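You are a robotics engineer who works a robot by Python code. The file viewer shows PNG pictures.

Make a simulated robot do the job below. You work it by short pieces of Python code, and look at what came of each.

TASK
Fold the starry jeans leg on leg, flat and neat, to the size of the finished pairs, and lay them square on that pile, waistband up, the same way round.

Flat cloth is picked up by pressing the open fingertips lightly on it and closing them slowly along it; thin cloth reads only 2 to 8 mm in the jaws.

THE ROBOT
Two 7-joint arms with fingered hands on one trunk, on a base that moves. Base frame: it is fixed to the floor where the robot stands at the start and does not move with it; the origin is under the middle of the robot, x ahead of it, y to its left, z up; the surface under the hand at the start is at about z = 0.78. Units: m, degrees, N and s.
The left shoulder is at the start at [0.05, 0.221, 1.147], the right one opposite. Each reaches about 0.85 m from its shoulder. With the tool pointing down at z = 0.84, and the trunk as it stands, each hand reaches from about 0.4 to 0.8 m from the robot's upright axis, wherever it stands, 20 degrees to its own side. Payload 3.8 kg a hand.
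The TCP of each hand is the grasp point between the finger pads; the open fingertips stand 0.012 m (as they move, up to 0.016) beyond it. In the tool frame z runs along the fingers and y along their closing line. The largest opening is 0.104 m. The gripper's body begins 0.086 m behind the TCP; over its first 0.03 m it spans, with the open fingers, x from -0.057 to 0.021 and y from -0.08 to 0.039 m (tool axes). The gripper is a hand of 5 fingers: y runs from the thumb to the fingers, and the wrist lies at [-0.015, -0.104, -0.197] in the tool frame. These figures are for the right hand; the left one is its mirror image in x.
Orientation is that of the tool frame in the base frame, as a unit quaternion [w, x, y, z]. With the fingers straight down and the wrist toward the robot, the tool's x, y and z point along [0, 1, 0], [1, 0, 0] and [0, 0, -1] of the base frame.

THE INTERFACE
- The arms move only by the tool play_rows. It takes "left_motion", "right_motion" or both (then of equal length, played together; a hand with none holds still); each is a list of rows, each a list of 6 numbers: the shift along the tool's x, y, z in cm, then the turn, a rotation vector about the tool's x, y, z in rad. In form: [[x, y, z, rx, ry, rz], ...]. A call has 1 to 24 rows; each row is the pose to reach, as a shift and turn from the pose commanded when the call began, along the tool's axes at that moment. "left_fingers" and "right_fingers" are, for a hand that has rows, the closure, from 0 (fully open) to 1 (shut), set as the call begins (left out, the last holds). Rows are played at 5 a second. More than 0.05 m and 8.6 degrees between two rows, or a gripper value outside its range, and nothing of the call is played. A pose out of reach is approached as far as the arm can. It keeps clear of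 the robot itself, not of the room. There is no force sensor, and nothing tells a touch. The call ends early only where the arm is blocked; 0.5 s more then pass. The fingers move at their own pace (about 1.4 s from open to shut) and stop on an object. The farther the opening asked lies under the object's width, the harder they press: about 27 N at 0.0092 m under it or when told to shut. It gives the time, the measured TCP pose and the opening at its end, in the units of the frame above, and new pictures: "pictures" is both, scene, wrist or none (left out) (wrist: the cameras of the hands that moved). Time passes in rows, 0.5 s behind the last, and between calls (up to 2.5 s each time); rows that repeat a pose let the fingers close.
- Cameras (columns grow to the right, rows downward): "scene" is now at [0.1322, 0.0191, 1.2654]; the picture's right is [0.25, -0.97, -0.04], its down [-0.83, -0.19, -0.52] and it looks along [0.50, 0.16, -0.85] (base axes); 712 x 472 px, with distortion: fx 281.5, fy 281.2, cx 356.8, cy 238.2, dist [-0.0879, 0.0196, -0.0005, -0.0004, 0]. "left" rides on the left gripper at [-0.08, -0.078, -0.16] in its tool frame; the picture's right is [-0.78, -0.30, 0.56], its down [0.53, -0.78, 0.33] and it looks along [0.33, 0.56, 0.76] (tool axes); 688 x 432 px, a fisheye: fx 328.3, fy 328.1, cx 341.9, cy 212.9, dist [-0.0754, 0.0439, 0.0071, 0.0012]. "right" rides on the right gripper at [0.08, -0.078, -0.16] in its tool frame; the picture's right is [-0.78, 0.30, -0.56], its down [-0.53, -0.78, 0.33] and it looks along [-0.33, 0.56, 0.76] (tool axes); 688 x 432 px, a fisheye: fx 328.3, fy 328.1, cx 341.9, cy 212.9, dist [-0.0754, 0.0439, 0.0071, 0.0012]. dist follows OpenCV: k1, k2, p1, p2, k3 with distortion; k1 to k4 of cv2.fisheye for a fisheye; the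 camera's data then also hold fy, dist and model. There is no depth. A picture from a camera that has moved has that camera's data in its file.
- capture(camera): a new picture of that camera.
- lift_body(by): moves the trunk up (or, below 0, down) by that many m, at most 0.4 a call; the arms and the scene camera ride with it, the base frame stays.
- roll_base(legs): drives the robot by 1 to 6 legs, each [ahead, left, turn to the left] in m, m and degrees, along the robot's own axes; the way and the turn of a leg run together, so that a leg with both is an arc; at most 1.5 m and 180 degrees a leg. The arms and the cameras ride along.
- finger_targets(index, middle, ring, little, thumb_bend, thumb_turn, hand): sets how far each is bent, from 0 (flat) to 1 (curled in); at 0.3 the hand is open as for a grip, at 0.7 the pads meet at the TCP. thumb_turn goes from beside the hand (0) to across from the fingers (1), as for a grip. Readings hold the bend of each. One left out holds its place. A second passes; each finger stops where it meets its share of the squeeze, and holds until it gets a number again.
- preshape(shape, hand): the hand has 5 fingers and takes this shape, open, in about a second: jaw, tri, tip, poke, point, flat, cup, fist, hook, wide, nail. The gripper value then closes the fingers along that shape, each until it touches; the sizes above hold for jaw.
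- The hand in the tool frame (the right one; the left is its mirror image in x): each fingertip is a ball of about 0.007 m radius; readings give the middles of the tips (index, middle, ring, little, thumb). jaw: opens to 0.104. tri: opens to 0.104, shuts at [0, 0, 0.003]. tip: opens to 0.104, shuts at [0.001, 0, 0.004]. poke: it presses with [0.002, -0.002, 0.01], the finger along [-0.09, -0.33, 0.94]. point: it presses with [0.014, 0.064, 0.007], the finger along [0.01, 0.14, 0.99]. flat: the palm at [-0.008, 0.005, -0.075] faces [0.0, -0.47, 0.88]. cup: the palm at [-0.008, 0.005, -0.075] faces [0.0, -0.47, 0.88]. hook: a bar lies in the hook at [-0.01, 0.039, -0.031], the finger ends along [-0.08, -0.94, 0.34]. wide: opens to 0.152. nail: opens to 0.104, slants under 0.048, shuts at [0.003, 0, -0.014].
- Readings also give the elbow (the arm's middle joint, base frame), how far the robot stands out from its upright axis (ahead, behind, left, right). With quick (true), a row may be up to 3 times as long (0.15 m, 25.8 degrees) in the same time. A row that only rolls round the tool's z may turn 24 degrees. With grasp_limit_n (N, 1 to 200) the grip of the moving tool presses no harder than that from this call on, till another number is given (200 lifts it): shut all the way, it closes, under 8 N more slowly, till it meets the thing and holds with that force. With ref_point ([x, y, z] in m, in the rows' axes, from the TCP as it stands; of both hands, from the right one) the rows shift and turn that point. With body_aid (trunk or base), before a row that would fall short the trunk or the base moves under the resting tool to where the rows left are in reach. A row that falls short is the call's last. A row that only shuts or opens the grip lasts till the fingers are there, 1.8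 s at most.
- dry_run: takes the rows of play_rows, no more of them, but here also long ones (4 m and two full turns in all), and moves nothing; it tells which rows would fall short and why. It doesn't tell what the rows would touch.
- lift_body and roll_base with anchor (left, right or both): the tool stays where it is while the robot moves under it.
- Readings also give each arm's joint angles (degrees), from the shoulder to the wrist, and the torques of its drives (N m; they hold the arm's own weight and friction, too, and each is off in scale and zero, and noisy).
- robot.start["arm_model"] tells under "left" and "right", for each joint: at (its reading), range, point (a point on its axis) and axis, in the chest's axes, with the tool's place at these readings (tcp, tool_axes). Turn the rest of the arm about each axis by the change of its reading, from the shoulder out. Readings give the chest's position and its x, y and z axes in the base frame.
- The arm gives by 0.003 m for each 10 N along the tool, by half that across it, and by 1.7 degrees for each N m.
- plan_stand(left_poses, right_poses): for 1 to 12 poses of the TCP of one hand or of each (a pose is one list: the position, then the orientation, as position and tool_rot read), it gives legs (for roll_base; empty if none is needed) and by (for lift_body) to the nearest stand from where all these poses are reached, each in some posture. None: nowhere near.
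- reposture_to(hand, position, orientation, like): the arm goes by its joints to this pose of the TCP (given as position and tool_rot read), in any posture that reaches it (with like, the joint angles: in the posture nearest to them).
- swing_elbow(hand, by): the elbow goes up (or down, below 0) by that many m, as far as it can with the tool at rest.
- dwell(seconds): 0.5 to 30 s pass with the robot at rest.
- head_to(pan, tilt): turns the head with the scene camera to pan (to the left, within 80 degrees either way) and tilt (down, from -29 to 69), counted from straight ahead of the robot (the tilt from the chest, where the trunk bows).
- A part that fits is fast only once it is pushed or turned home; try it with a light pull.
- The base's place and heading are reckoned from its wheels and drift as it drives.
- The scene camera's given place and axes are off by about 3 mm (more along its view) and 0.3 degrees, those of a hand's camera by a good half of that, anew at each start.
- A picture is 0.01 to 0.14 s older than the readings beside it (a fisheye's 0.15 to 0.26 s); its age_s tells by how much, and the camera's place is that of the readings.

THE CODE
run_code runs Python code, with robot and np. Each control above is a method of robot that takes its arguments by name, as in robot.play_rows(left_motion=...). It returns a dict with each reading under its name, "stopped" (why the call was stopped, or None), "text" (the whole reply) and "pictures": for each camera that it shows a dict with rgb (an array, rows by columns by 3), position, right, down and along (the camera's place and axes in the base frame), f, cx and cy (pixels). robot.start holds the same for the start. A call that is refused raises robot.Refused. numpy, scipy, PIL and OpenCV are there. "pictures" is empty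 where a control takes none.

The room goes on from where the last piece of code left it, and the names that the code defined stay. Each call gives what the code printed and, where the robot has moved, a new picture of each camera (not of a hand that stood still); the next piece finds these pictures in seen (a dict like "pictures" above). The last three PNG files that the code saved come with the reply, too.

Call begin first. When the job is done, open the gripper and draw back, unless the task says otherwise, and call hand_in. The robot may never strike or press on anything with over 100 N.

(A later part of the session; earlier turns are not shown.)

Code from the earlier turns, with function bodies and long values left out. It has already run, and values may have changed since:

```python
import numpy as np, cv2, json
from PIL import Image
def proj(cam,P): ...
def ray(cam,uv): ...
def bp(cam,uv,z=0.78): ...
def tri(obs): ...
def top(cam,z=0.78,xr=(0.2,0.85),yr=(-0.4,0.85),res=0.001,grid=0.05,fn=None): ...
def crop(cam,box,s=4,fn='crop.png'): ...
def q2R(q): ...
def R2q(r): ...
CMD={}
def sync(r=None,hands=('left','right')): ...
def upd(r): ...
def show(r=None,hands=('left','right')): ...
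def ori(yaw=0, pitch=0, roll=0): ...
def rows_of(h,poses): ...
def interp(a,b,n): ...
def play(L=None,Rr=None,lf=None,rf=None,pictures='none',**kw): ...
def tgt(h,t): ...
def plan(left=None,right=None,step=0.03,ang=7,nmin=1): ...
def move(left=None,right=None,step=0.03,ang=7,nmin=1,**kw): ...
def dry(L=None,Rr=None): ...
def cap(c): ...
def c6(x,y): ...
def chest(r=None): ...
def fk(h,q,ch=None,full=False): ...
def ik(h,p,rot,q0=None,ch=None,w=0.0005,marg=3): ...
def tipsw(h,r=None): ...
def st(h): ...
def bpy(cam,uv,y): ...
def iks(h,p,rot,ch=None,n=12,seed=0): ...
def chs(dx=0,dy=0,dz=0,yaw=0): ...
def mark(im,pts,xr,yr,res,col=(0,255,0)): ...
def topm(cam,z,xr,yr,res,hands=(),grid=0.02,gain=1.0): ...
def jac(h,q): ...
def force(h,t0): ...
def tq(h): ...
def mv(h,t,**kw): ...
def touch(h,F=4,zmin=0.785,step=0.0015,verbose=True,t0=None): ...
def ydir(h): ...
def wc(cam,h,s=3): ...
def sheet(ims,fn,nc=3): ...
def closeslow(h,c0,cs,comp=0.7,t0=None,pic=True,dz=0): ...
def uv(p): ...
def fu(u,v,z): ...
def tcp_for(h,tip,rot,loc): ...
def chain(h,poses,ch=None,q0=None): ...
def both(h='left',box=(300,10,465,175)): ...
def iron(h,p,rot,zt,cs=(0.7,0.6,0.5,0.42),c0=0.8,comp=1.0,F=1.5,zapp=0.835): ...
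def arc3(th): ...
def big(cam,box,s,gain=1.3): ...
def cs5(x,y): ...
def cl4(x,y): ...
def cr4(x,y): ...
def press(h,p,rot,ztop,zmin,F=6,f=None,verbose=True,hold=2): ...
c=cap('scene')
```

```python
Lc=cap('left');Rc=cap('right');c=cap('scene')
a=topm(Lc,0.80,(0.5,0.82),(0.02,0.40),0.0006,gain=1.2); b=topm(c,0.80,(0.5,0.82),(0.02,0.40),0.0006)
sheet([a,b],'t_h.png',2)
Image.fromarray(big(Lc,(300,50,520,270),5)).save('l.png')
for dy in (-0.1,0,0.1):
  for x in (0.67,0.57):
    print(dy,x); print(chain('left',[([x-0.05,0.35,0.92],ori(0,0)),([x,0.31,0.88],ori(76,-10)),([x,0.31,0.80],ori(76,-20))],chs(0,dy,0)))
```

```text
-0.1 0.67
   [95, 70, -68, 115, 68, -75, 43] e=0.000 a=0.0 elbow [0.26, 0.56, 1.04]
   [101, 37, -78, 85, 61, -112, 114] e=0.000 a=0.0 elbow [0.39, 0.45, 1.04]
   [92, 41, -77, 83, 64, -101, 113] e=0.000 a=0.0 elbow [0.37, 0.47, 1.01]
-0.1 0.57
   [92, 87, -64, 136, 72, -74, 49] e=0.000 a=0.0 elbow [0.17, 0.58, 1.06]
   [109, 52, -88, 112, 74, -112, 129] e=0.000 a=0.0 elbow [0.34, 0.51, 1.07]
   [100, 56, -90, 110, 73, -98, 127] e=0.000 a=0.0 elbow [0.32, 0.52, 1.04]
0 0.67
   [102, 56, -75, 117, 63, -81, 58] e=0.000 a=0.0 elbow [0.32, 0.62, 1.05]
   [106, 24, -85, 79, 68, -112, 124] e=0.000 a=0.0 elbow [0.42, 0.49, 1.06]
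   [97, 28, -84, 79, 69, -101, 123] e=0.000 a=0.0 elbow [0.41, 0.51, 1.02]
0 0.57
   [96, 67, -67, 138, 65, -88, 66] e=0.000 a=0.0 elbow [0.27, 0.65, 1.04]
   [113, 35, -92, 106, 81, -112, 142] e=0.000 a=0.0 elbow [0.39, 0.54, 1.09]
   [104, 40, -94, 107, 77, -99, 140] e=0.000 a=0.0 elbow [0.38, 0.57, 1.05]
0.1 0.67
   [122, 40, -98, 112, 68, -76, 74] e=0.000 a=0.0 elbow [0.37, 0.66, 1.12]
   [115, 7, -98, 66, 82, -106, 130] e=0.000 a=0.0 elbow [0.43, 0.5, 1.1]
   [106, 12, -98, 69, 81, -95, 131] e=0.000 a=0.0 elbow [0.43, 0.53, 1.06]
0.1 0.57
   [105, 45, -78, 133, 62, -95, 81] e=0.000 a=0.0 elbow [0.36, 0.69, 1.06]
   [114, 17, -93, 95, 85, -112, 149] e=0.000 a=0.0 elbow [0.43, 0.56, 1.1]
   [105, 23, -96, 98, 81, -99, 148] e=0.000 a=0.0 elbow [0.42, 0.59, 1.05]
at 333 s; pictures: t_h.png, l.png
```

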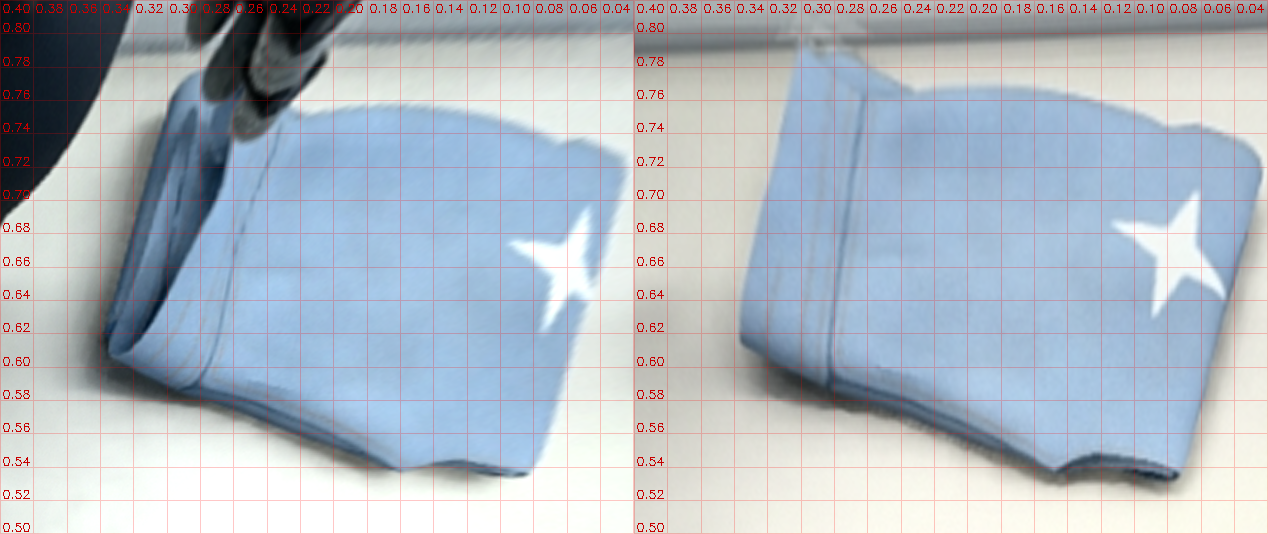

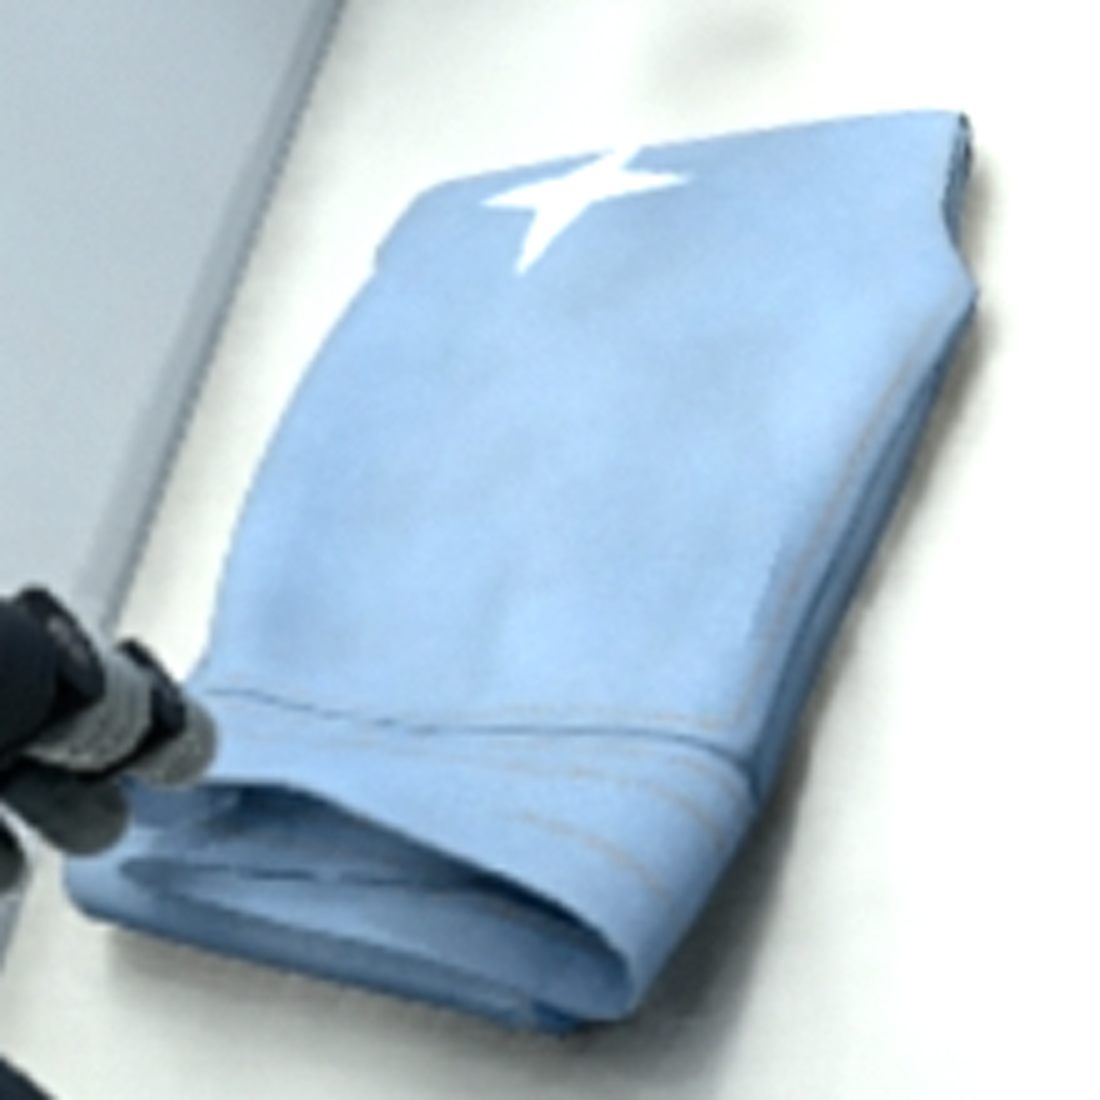

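```python
move(left=([0.52,0.58,0.95],ori(-10,0)),right=([0.655,0.185,0.86],ori(74,0)),rf=0.1)
move(right=[0.655,0.185,0.818],step=0.01)
t0=touch('right',F=4,zmin=0.803,step=0.0015,verbose=False); print(CMD['right'][0],np.round(tipsw('right')[:,2],3),np.round(force('right',t0),1))
z=CMD['right'][0][2]
pl=plan(right=([0.575,0.22,z],ori(44,0)),step=0.008,ang=2.5); print(dry(*pl))
play(*pl); print(np.round(tipsw('right')[:,2],3),np.round(force('right',t0),1))
c=cap('scene'); crop(c,(230,10,500,210),4,'c.png');
```

```text
[0.655  0.185  0.8075] [0.805 0.805 0.808 0.825 0.807] [0.  0.7 5.5]
every row is in reach
right fingertips at the last pose, as now bent (base frame): [[0.607, 0.259, 0.799], [0.619, 0.247, 0.8], [0.631, 0.235, 0.803], [0.64, 0.223, 0.82], [0.533, 0.179, 0.801]]
[0.803 0.804 0.809 0.825 0.804] [ 0.5 -0.4  3.5]
at 344 s; pictures: scene, right, left, c.png
```

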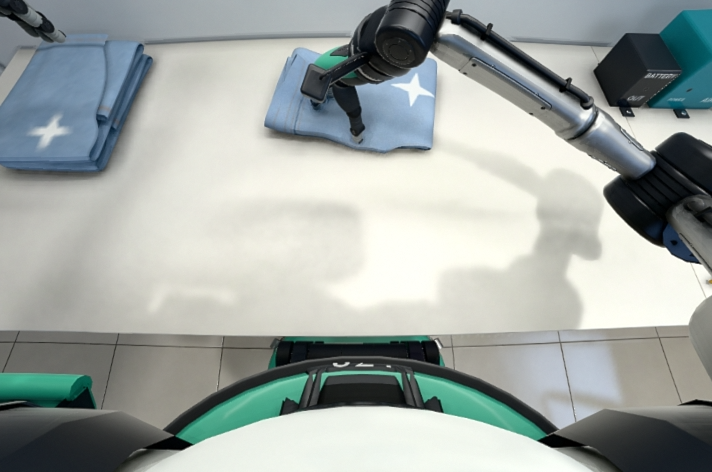

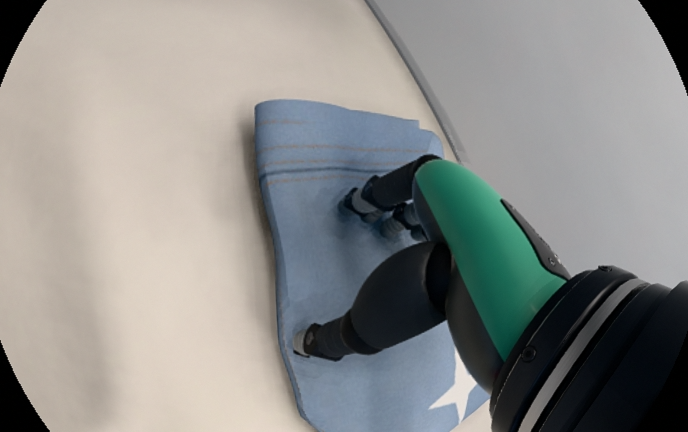

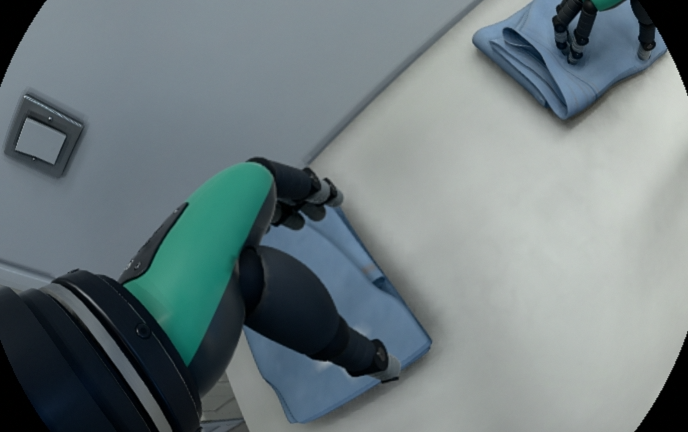

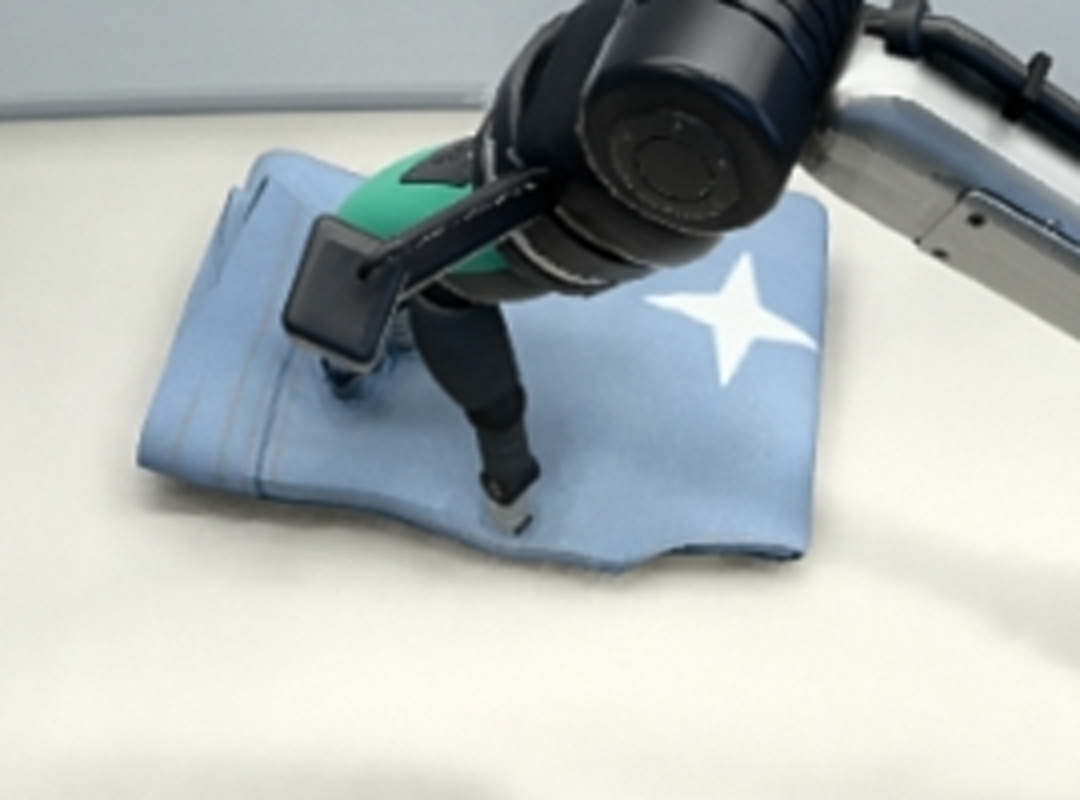

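```python
move(right=CMD['right'][0]+[0,0,0.05],step=0.01)
move(right=([0.60,0.0,0.91],ori(70,10)),left=([0.60,0.41,0.90],ori(-65,15)))
upd(robot.dwell(seconds=0.5))
Lc=cap('left');Rc=cap('right');c=cap('scene')
a=topm(Lc,0.797,(0.48,0.80),(0.02,0.40),0.0006,gain=1.2); b=topm(Rc,0.80,(0.48,0.80),(0.02,0.40),0.0006)
sheet([a,b],'t_h.png',2)
Image.fromarray(big(Lc,(320,50,540,270),5)).save('l.png');crop(c,(240,10,480,180),5,'c.png');
```

```text
at 349 s; pictures: scene, right, left, t_h.png, l.png, c.png
```

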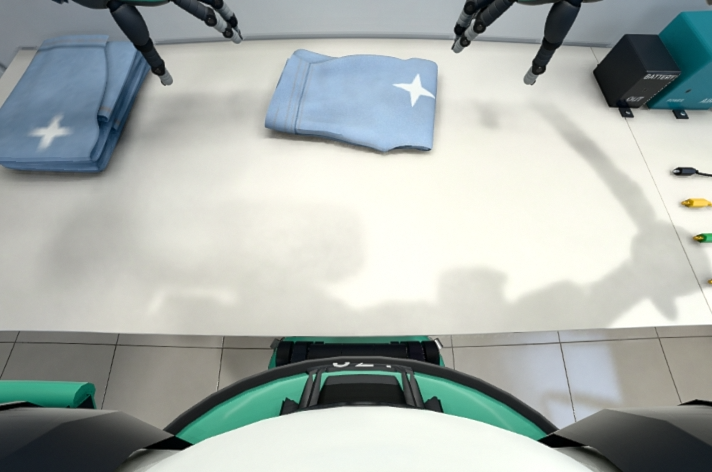

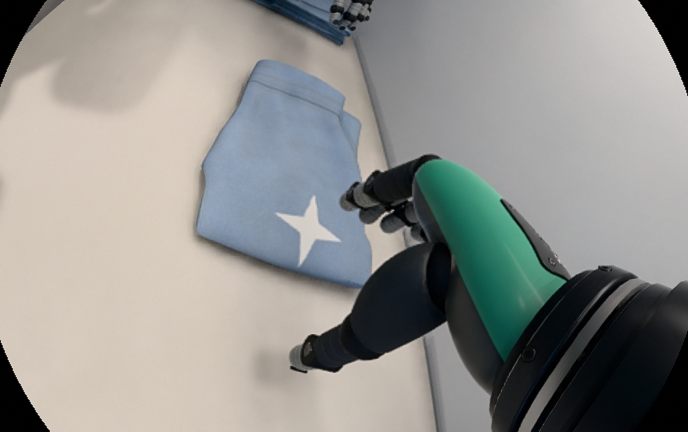

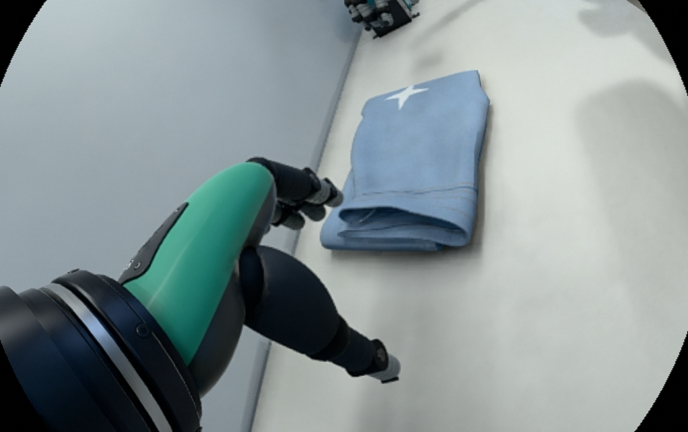

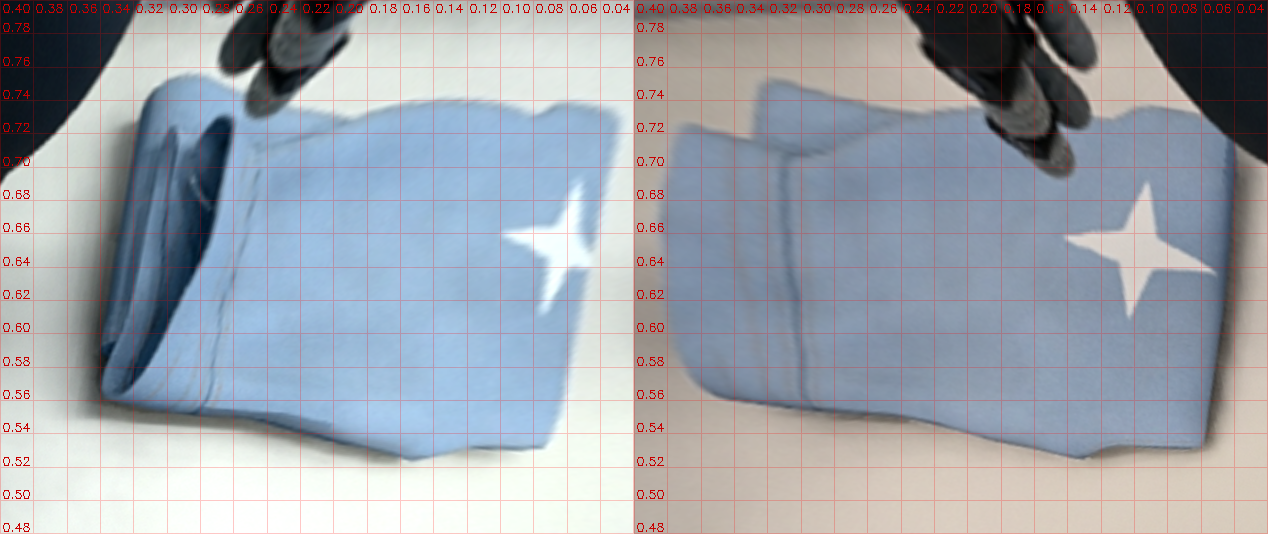

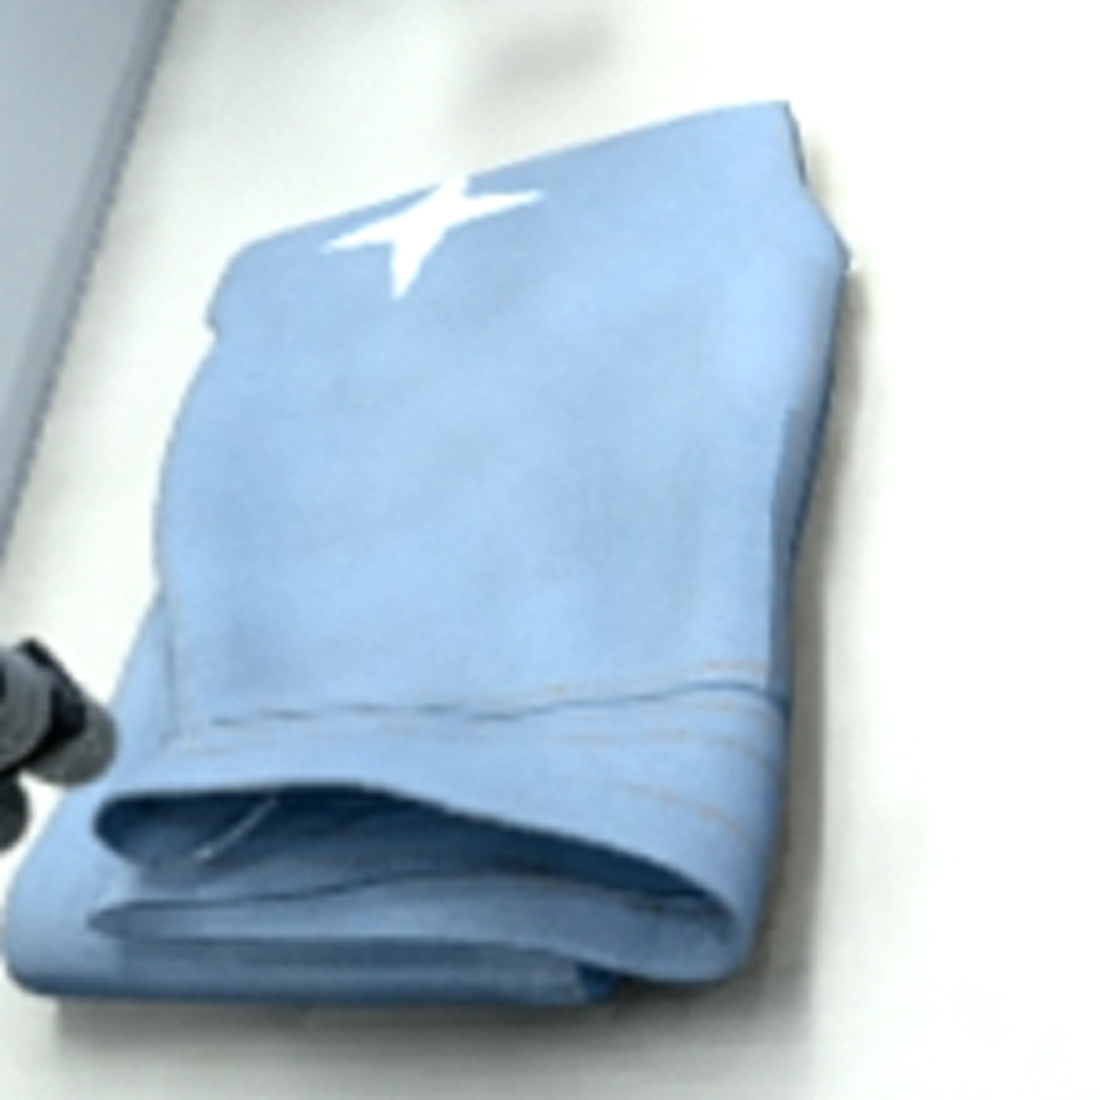

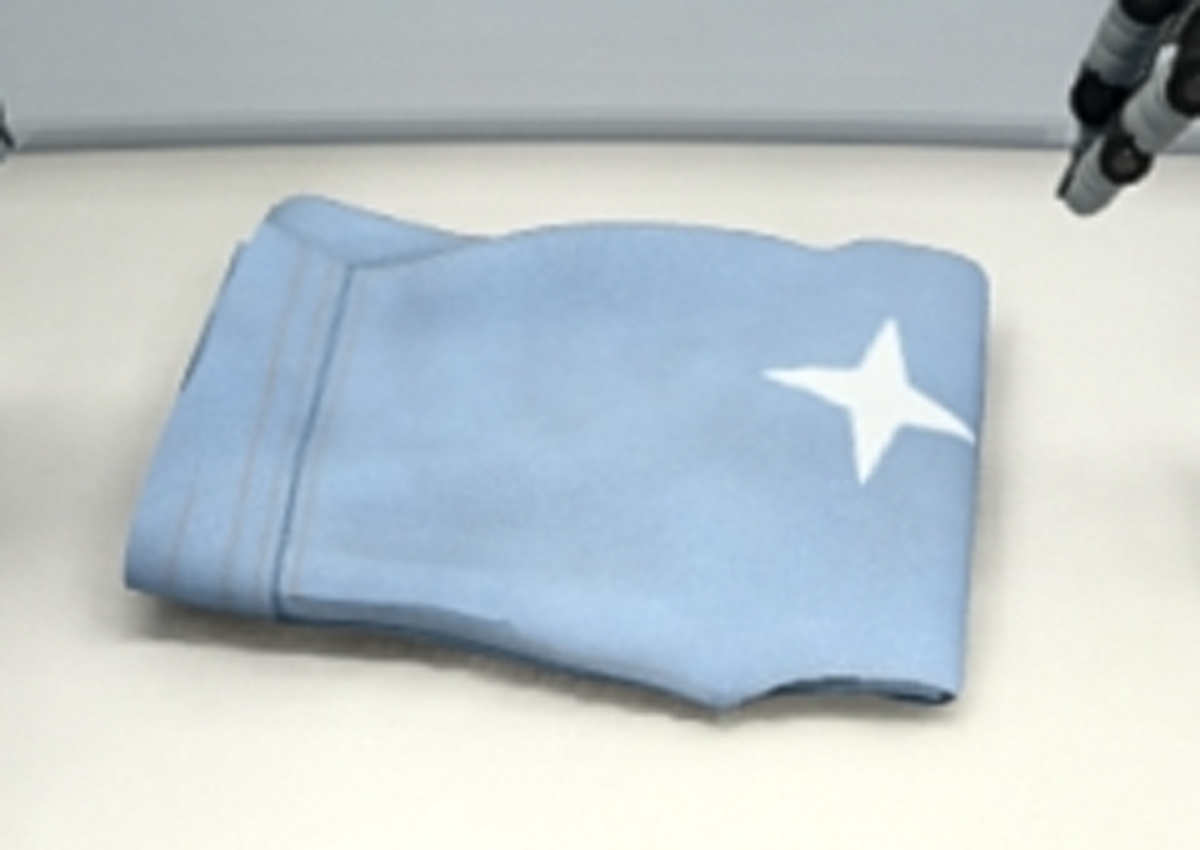

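```python
show()
path1=[([0.64,0.30,0.90],ori(40,-10)),([0.653,0.30,0.88],ori(83,-13)),([0.653,0.30,0.80],ori(83,-13)),([0.65,0.28,0.80],ori(83,-25)),([0.645,0.24,0.93],ori(83,-15)),([0.635,0.15,1.0],ori(83,-5)),([0.63,0.12,1.04],ori(83,0)),([0.55,0.3,1.06],ori(40,0)),([0.5,0.42,1.08],ori(2,0))]
path2=[([0.5,0.70,1.08],ori(2,0)),([0.56,0.70,1.04],ori(2,-5)),([0.66,0.70,0.96],ori(2,-10)),([0.72,0.705,0.86],ori(2,-10)),([0.74,0.705,0.90],ori(2,-5))]
for dy in (-0.1,0): 
    print('dy',dy);print(chain('left',path1,chs(0,dy,0)))
for dy in (0.25,0.30): 
    print('dy',dy);print(chain('left',path2,chs(0,dy,0),q0=[92,92,-58,118,85,-73,25]))
```

```text
t 349.0 stopped None
  left [0.599, 0.4082, 0.901] [0.129, 0.967, 0.216, 0.028] w 0.1017 err mm [-1.  -1.8  1. ] j [86.2, 73.4, -67.3, 102.1, 122.7, -57.2, -48.7] elbow [0.2402, 0.666, 1.0305]
  right [0.5974, 0.0004, 0.9079] [0.017, 0.171, 0.982, 0.082] w 0.0928 err mm [-2.6  0.4 -2.1] j [63.5, 61.2, -35.1, 107.6, 101.3, -71.8, -32.7] elbow [0.305, -0.2939, 0.9723]
dy -0.1
   [101, 48, -76, 101, 62, -100, 86] e=0.000 a=0.0 elbow [0.35, 0.5, 1.05]
   [103, 38, -81, 87, 68, -112, 124] e=0.000 a=0.0 elbow [0.38, 0.46, 1.05]
   [96, 39, -85, 87, 64, -104, 126] e=0.000 a=0.0 elbow [0.38, 0.46, 1.02]
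   [94, 41, -80, 87, 72, -99, 124] e=0.000 a=0.0 elbow [0.37, 0.47, 1.01]
   [115, 31, -89, 84, 81, -112, 130] e=0.000 a=0.0 elbow [0.4, 0.43, 1.1]
   [135, 9, -108, 71, 100, -112, 133] e=0.000 a=0.0 elbow [0.4, 0.32, 1.2]
   [144, -3, -119, 61, 111, -112, 128] e=0.000 a=0.0 elbow [0.38, 0.26, 1.23]
   [162, 50, -118, 116, 92, -96, 93] e=0.000 a=0.0 elbow [0.26, 0.5, 1.22]
   [167, 85, -112, 120, 93, -92, 34] e=0.000 a=0.0 elbow [0.17, 0.58, 1.09]
dy 0
   [105, 34, -81, 97, 64, -103, 96] e=0.000 a=0.0 elbow [0.4, 0.54, 1.06]
   [107, 24, -86, 81, 74, -112, 134] e=0.000 a=0.0 elbow [0.42, 0.49, 1.07]
   [100, 24, -90, 81, 70, -105, 136] e=0.000 a=0.0 elbow [0.42, 0.49, 1.03]
   [97, 28, -85, 82, 75, -99, 134] e=0.000 a=0.0 elbow [0.41, 0.51, 1.02]
   [116, 16, -90, 75, 85, -112, 137] e=0.000 a=0.0 elbow [0.42, 0.45, 1.11]
   [135, -12, -113, 49, 108, -112, 131] e=0.000 a=0.0 elbow [0.39, 0.31, 1.19]
   [143, -20, -122, 43, 117, -112, 127] e=0.009 a=3.5 elbow [0.37, 0.28, 1.21]
   [162, 32, -116, 110, 101, -93, 104] e=0.000 a=0.0 elbow [0.29, 0.53, 1.27]
   [167, 72, -113, 125, 97, -87, 52] e=0.000 a=0.0 elbow [0.2, 0.66, 1.15]
dy 0.25
   [110, 75, -52, 124, 88, -101, 47] e=0.000 a=0.0 elbow [0.23, 0.92, 1.08]
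   [106, 67, -58, 114, 81, -98, 43] e=0.000 a=0.0 elbow [0.27, 0.91, 1.07]
   [101, 54, -66, 94, 73, -89, 35] e=0.000 a=0.0 elbow [0.33, 0.87, 1.05]
   [93, 47, -70, 80, 67, -76, 31] e=0.000 a=0.0 elbow [0.35, 0.85, 1.02]
   [96, 46, -69, 79, 65, -76, 30] e=0.000 a=0.0 elbow [0.36, 0.84, 1.03]
dy 0.3
   [114, 66, -55, 126, 87, -103, 56] e=0.000 a=0.0 elbow [0.27, 0.95, 1.09]
   [109, 61, -61, 116, 80, -99, 51] e=0.000 a=0.0 elbow [0.3, 0.94, 1.08]
   [103, 49, -69, 95, 72, -90, 42] e=0.000 a=0.0 elbow [0.35, 0.9, 1.06]
   [96, 43, -74, 82, 66, -77, 37] e=0.000 a=0.0 elbow [0.37, 0.88, 1.03]
   [99, 42, -73, 80, 64, -76, 37] e=0.000 a=0.0 elbow [0.37, 0.87, 1.04]
at 349 s; pictures: none, as the robot has not moved
```

```python
move(right=([0.52,-0.12,0.96],ori(30,5)),left=([0.56,0.45,0.95],ori(0,0)))
r=upd(robot.roll_base(legs=[[-0.05,-0.09,0]])); sync(); print(r['robot x, y, heading'])
r=upd(robot.lift_body(by=0.09)); sync(); show(); print(r['chest position'],r['chest axes'],r['trunk travel left (down, up)'])
print(chain('left',path1))
print(chain('left',path2,chs(0,0.38,0)))
```

```text
[0.022, 0.0775, 2.1]
t 355.1 stopped None
  left [0.5129, 0.3585, 1.039] [0.0, 0.706, 0.708, -0.005] w 0.1017 err mm [0. 0. 0.] j [65.4, 67.3, -39.3, 119.7, 64.7, -85.9, 40.6] elbow [0.1756, 0.5622, 1.108]
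  right [0.4733, -0.213, 1.0477] [0.022, 0.499, 0.866, 0.034] w 0.0928 err mm [0. 0. 0.] j [49.2, 100.3, -30.2, 125.3, 101.5, -53.5, 2.2] elbow [0.0859, -0.4333, 1.1997]
[0.0313, 0.0746, 1.1604] [[0.9905, 0.0385, -0.1319], [-0.0388, 0.9992, 0.0], [0.1318, 0.0051, 0.9913]] [-0.233, 0.223]
   [70, 30, -55, 78, 36, -95, 71] e=0.000 a=0.0 elbow [0.3, 0.43, 1.05]
   [74, 17, -53, 56, 31, -107, 104] e=0.000 a=0.0 elbow [0.33, 0.37, 1.06]
   [69, 14, -55, 49, 29, -97, 105] e=0.000 a=0.0 elbow [0.32, 0.36, 1.03]
   [67, 16, -49, 50, 36, -95, 102] e=0.000 a=0.0 elbow [0.32, 0.36, 1.03]
   [81, 14, -59, 58, 40, -112, 111] e=0.000 a=0.0 elbow [0.34, 0.35, 1.09]
   [103, -1, -90, 44, 66, -112, 121] e=0.000 a=0.0 elbow [0.35, 0.27, 1.18]
   [111, -13, -103, 31, 78, -112, 117] e=0.000 a=0.0 elbow [0.34, 0.21, 1.21]
   [121, 48, -100, 108, 70, -96, 94] e=0.000 a=0.0 elbow [0.26, 0.5, 1.24]
   [123, 81, -96, 116, 81, -75, 36] e=0.000 a=0.0 elbow [0.12, 0.58, 1.18]
   [74, 60, -40, 121, 64, -97, 47] e=0.000 a=0.0 elbow [0.21, 0.93, 1.11]
   [75, 51, -47, 106, 59, -94, 41] e=0.000 a=0.0 elbow [0.25, 0.9, 1.1]
   [77, 35, -54, 74, 54, -84, 28] e=0.000 a=0.0 elbow [0.3, 0.84, 1.08]
   [77, 22, -57, 45, 51, -67, 18] e=0.000 a=0.0 elbow [0.33, 0.77, 1.07]
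   [80, 22, -56, 46, 50, -66, 18] e=0.000 a=0.0 elbow [0.33, 0.78, 1.08]
at 355 s; pictures: scene, right, left
```

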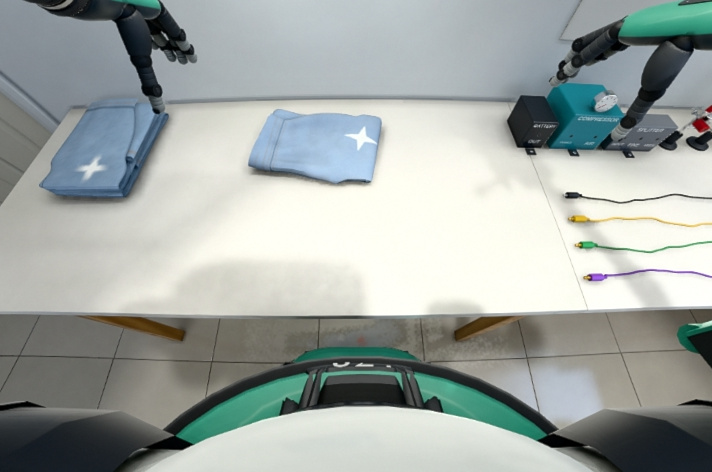

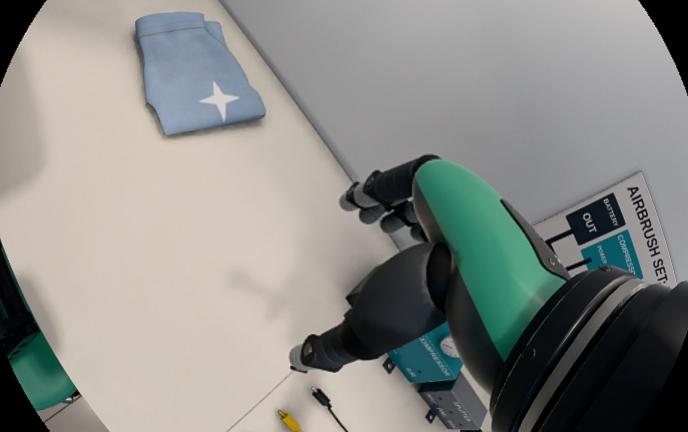

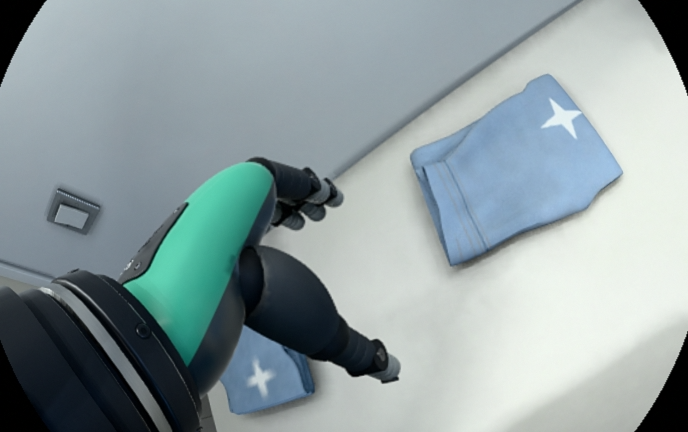

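```python
pl=plan(left=([0.60,0.31,0.93],ori(45,-10))); print(dry(*pl)); play(*pl,lf=0.42)
pl=plan(left=([0.654,0.308,0.875],ori(83,-13))); t=dry(*pl); print(t)
if 'every row' in t:
    play(*pl); show(hands=['left']); upd(robot.dwell(seconds=0.5))
    Lc=cap('left');c=cap('scene')
    a=topm(Lc,0.797,(0.52,0.78),(0.16,0.42),0.0004,['left'],gain=1.3); b=topm(c,0.797,(0.52,0.78),(0.16,0.42),0.0004,['left'])
    sheet([a,b],'t_h.png',2)
```

```text
every row is in reach
left fingertips at the last pose, as now bent (base frame): [[0.644, 0.345, 0.919], [0.633, 0.358, 0.917], [0.621, 0.37, 0.921], [0.612, 0.382, 0.94], [0.559, 0.268, 0.939]]
every row is in reach
left fingertips at the last pose, as now bent (base frame): [[0.665, 0.341, 0.865], [0.648, 0.344, 0.864], [0.631, 0.347, 0.867], [0.618, 0.354, 0.879], [0.65, 0.27, 0.882]]
t 358.7 stopped None
  left [0.6532, 0.3073, 0.8764] [-0.008, 0.06, 0.992, -0.113] w 0.0596 err mm [-0.8 -0.7  1.4] j [73.3, 17.4, -52.1, 56.5, 30.1, -106.5, 103.3] elbow [0.3254, 0.373, 1.0557]
at 359 s; pictures: scene, left, t_h.png
```

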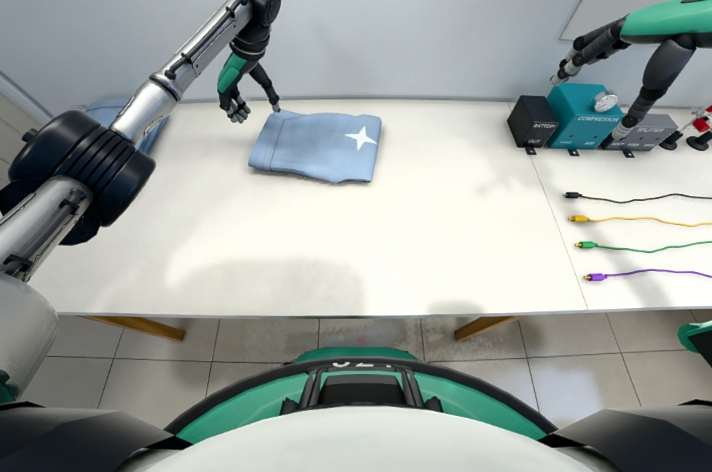

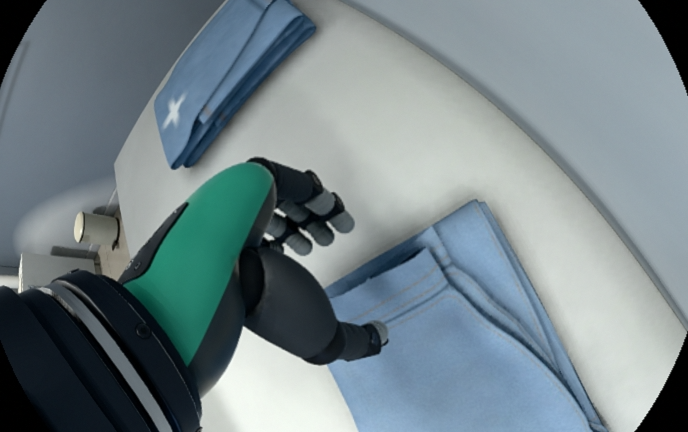

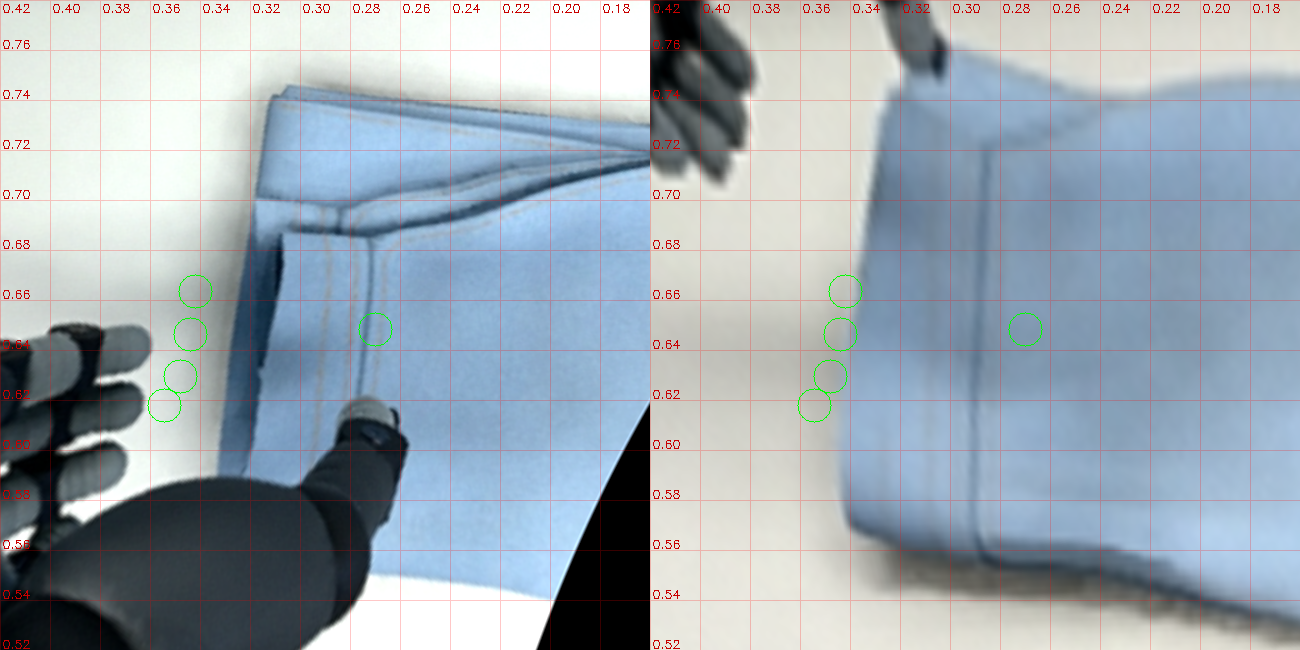

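```python
move(left=[0.654,0.303,0.84],step=0.012); t0=tq('left')
move(left=[0.654,0.303,0.81],step=0.006)
touch('left',F=4.5,zmin=0.795,t0=t0)
box=(185,55,350,220)
sheet(both('left',box),'close.png',2)
```

```text
left cmd z 0.8085 z 0.8104 tipz [0.7983 0.7981 0.8011 0.8122 0.816 ] F [-0.4  0.   1.1]
left cmd z 0.8070 z 0.809 tipz [0.7969 0.7967 0.7997 0.8108 0.8146] F [-0.3 -0.   0.7]
left cmd z 0.8055 z 0.8072 tipz [0.7951 0.7949 0.7979 0.809  0.8128] F [-0.3 -0.1  1.1]
left cmd z 0.8040 z 0.8068 tipz [0.7947 0.7945 0.7975 0.8087 0.8124] F [0.6 0.1 0.5]
left cmd z 0.8025 z 0.8032 tipz [0.7912 0.791  0.794  0.8052 0.8087] F [-0.1 -0.1  1.5]
left cmd z 0.8010 z 0.8036 tipz [0.7916 0.7914 0.7944 0.8056 0.8091] F [-0.1 -0.1  1.8]
left cmd z 0.7995 z 0.8029 tipz [0.7909 0.7907 0.7937 0.8049 0.8084] F [0.5 0.2 1.2]
left cmd z 0.7980 z 0.8009 tipz [0.7888 0.7886 0.7916 0.8027 0.8071] F [0.1 0.1 2.7]
left cmd z 0.7965 z 0.8008 tipz [0.7888 0.7886 0.7916 0.8027 0.8067] F [-1.3  0.9  5.5]
at 366 s; pictures: scene, left, close.png
```

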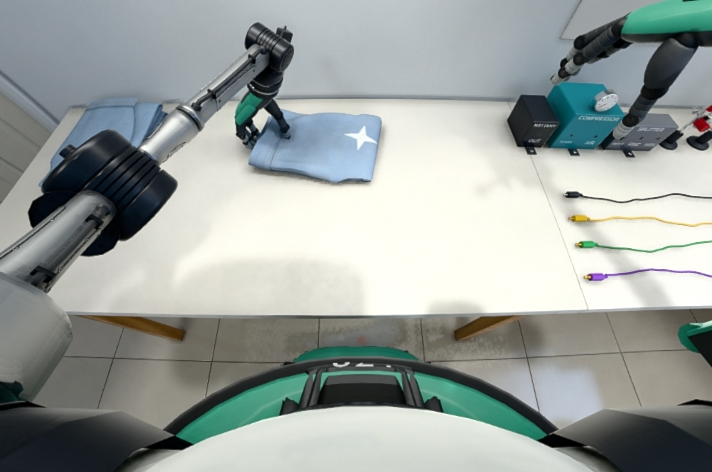

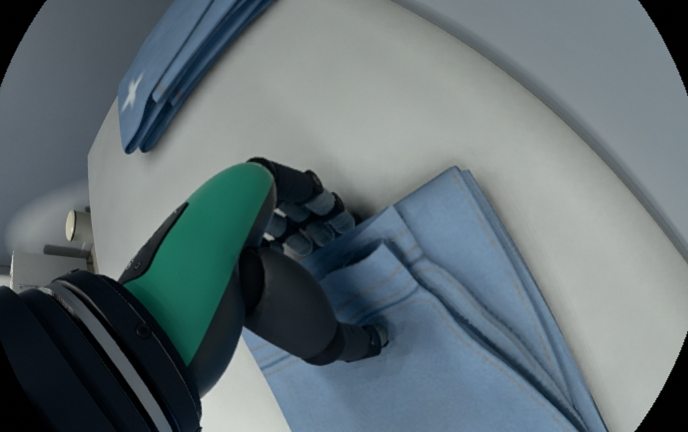

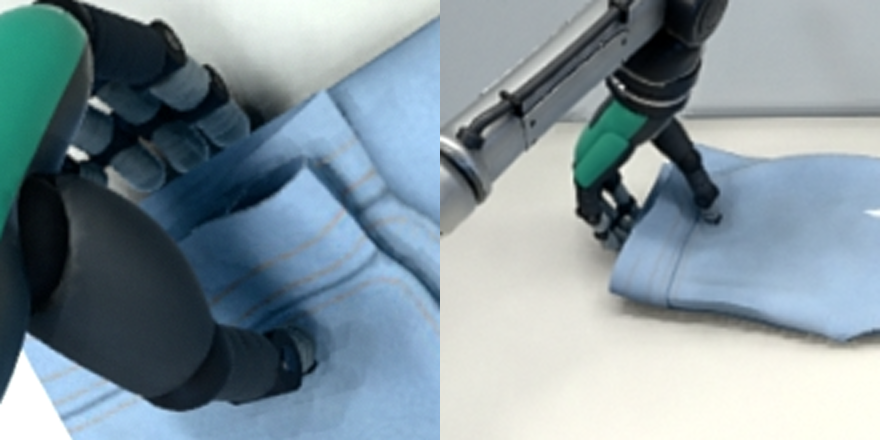

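```python
def sc(c): return 0.059-0.052*c
TH=CMD['left'][0]+CMD['left'][1].apply([0,-sc(0.42),0.003])
ims=[]
for c1,pit in [(0.50,-14),(0.58,-16),(0.66,-19),(0.74,-22),(0.82,-25)]:
    ro=ori(83,pit); p=TH-ro.apply([0,-sc(c1),0.003])
    r=move(left=(p,ro),lf=c1,nmin=3)
    print(c1,'w',r['left_gripper_width'],np.round(tipsw('left')[[0,1,4]],3).tolist(),np.round(force('left',t0),1))
    ims+=both('left',box)
sheet(ims,'close.png',4)
```

```text
0.5 w 0.0346 [[0.662, 0.321, 0.792], [0.646, 0.325, 0.792], [0.652, 0.281, 0.804]] [0.2 1.2 4.3]
0.58 w 0.0464 [[0.663, 0.319, 0.789], [0.646, 0.322, 0.789], [0.65, 0.262, 0.806]] [-0.   2.1  3. ]
0.66 w 0.0254 [[0.661, 0.306, 0.791], [0.644, 0.308, 0.792], [0.653, 0.276, 0.805]] [-1.   3.2  6.3]
0.74 w 0.0292 [[0.659, 0.303, 0.788], [0.644, 0.305, 0.789], [0.648, 0.265, 0.805]] [-0.7  3.   2.6]
0.82 w 0.0172 [[0.659, 0.293, 0.793], [0.642, 0.295, 0.793], [0.65, 0.269, 0.807]] [-0.1  3.   4.4]
at 373 s; pictures: scene, left, close.png
```

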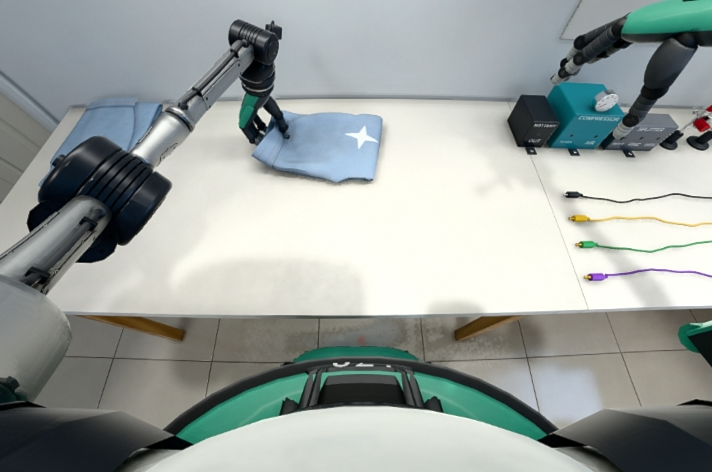

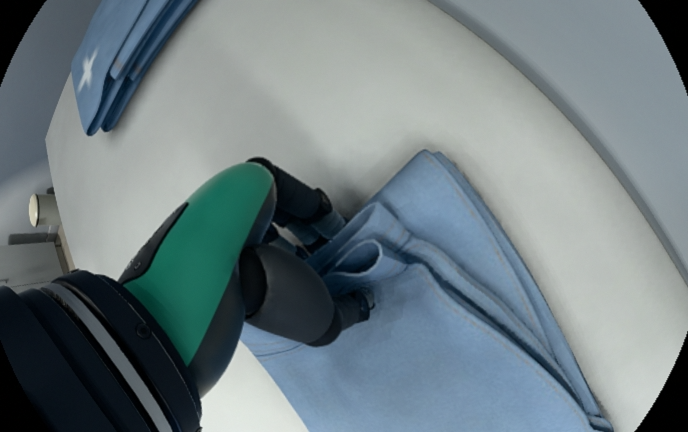

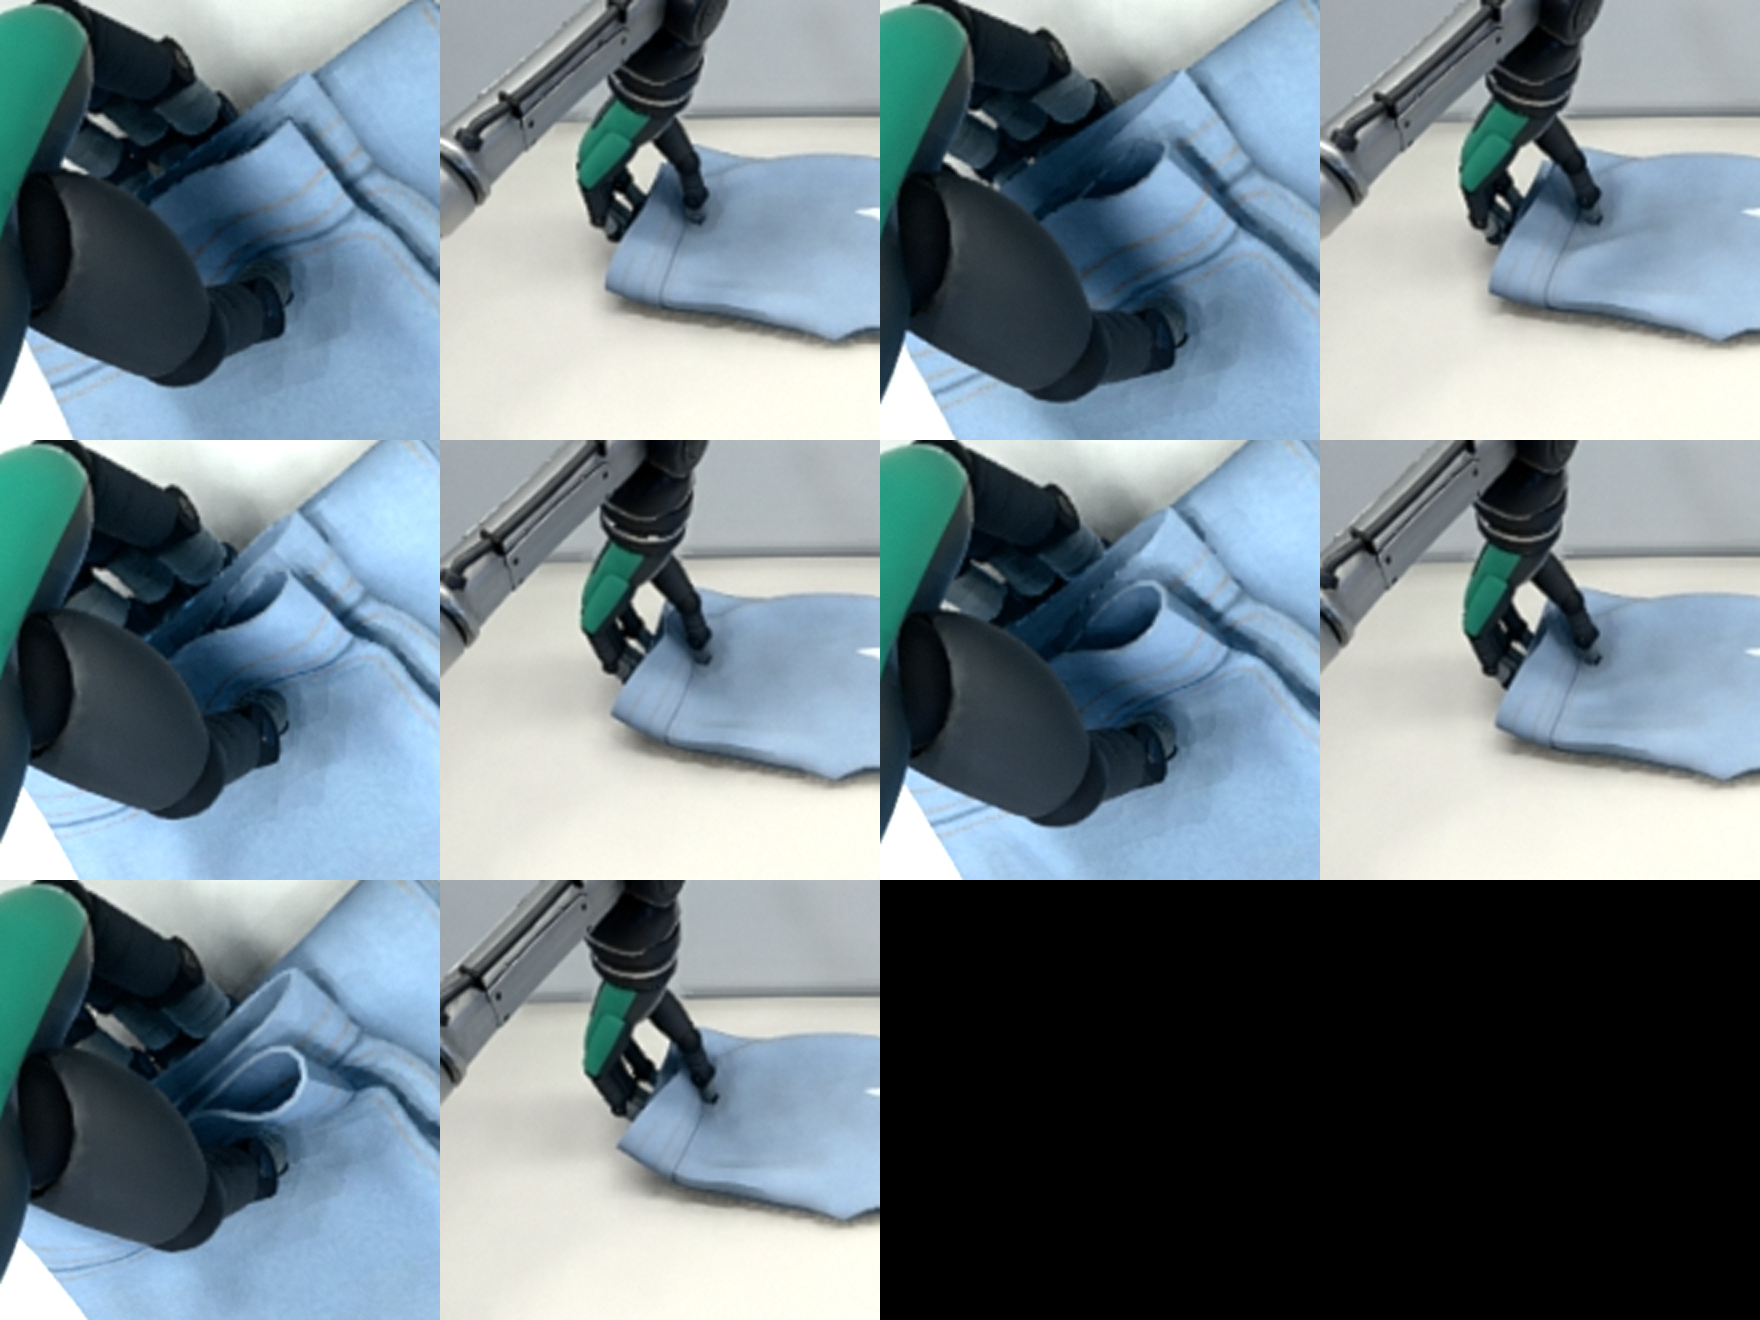

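```python
r=move(left=CMD['left'][0]+[0,0,0.001],lf=1.0,nmin=5); print(r['left_gripper_width'],np.round(tipsw('left')[[0,1,4]],3).tolist(),np.round(force('left',t0),1))
ims=both('left',box)
AX=np.array([0.122,0.9925,0]); P0=CMD['left'][0].copy(); print(P0)
r=move(left=(P0-AX*0.004+[0,0,0.05],ori(83,-23)),step=0.007); print(r['left_gripper_width'],np.round(force('left',t0),1))
ims+=both('left',box)
sheet(ims,'close.png',2)
Rc=cap('right'); Image.fromarray(big(Rc,(90,0,290,150),5,1.1)).save('r.png')
```

```text
0.0081 [[0.66, 0.289, 0.794], [0.643, 0.291, 0.795], [0.651, 0.268, 0.806]] [-0.4  1.5  4.6]
[0.65146665 0.28236755 0.79874096]
0.0056 [ 0.3  0.4 -1.1]
at 378 s; pictures: scene, left, close.png, r.png
```

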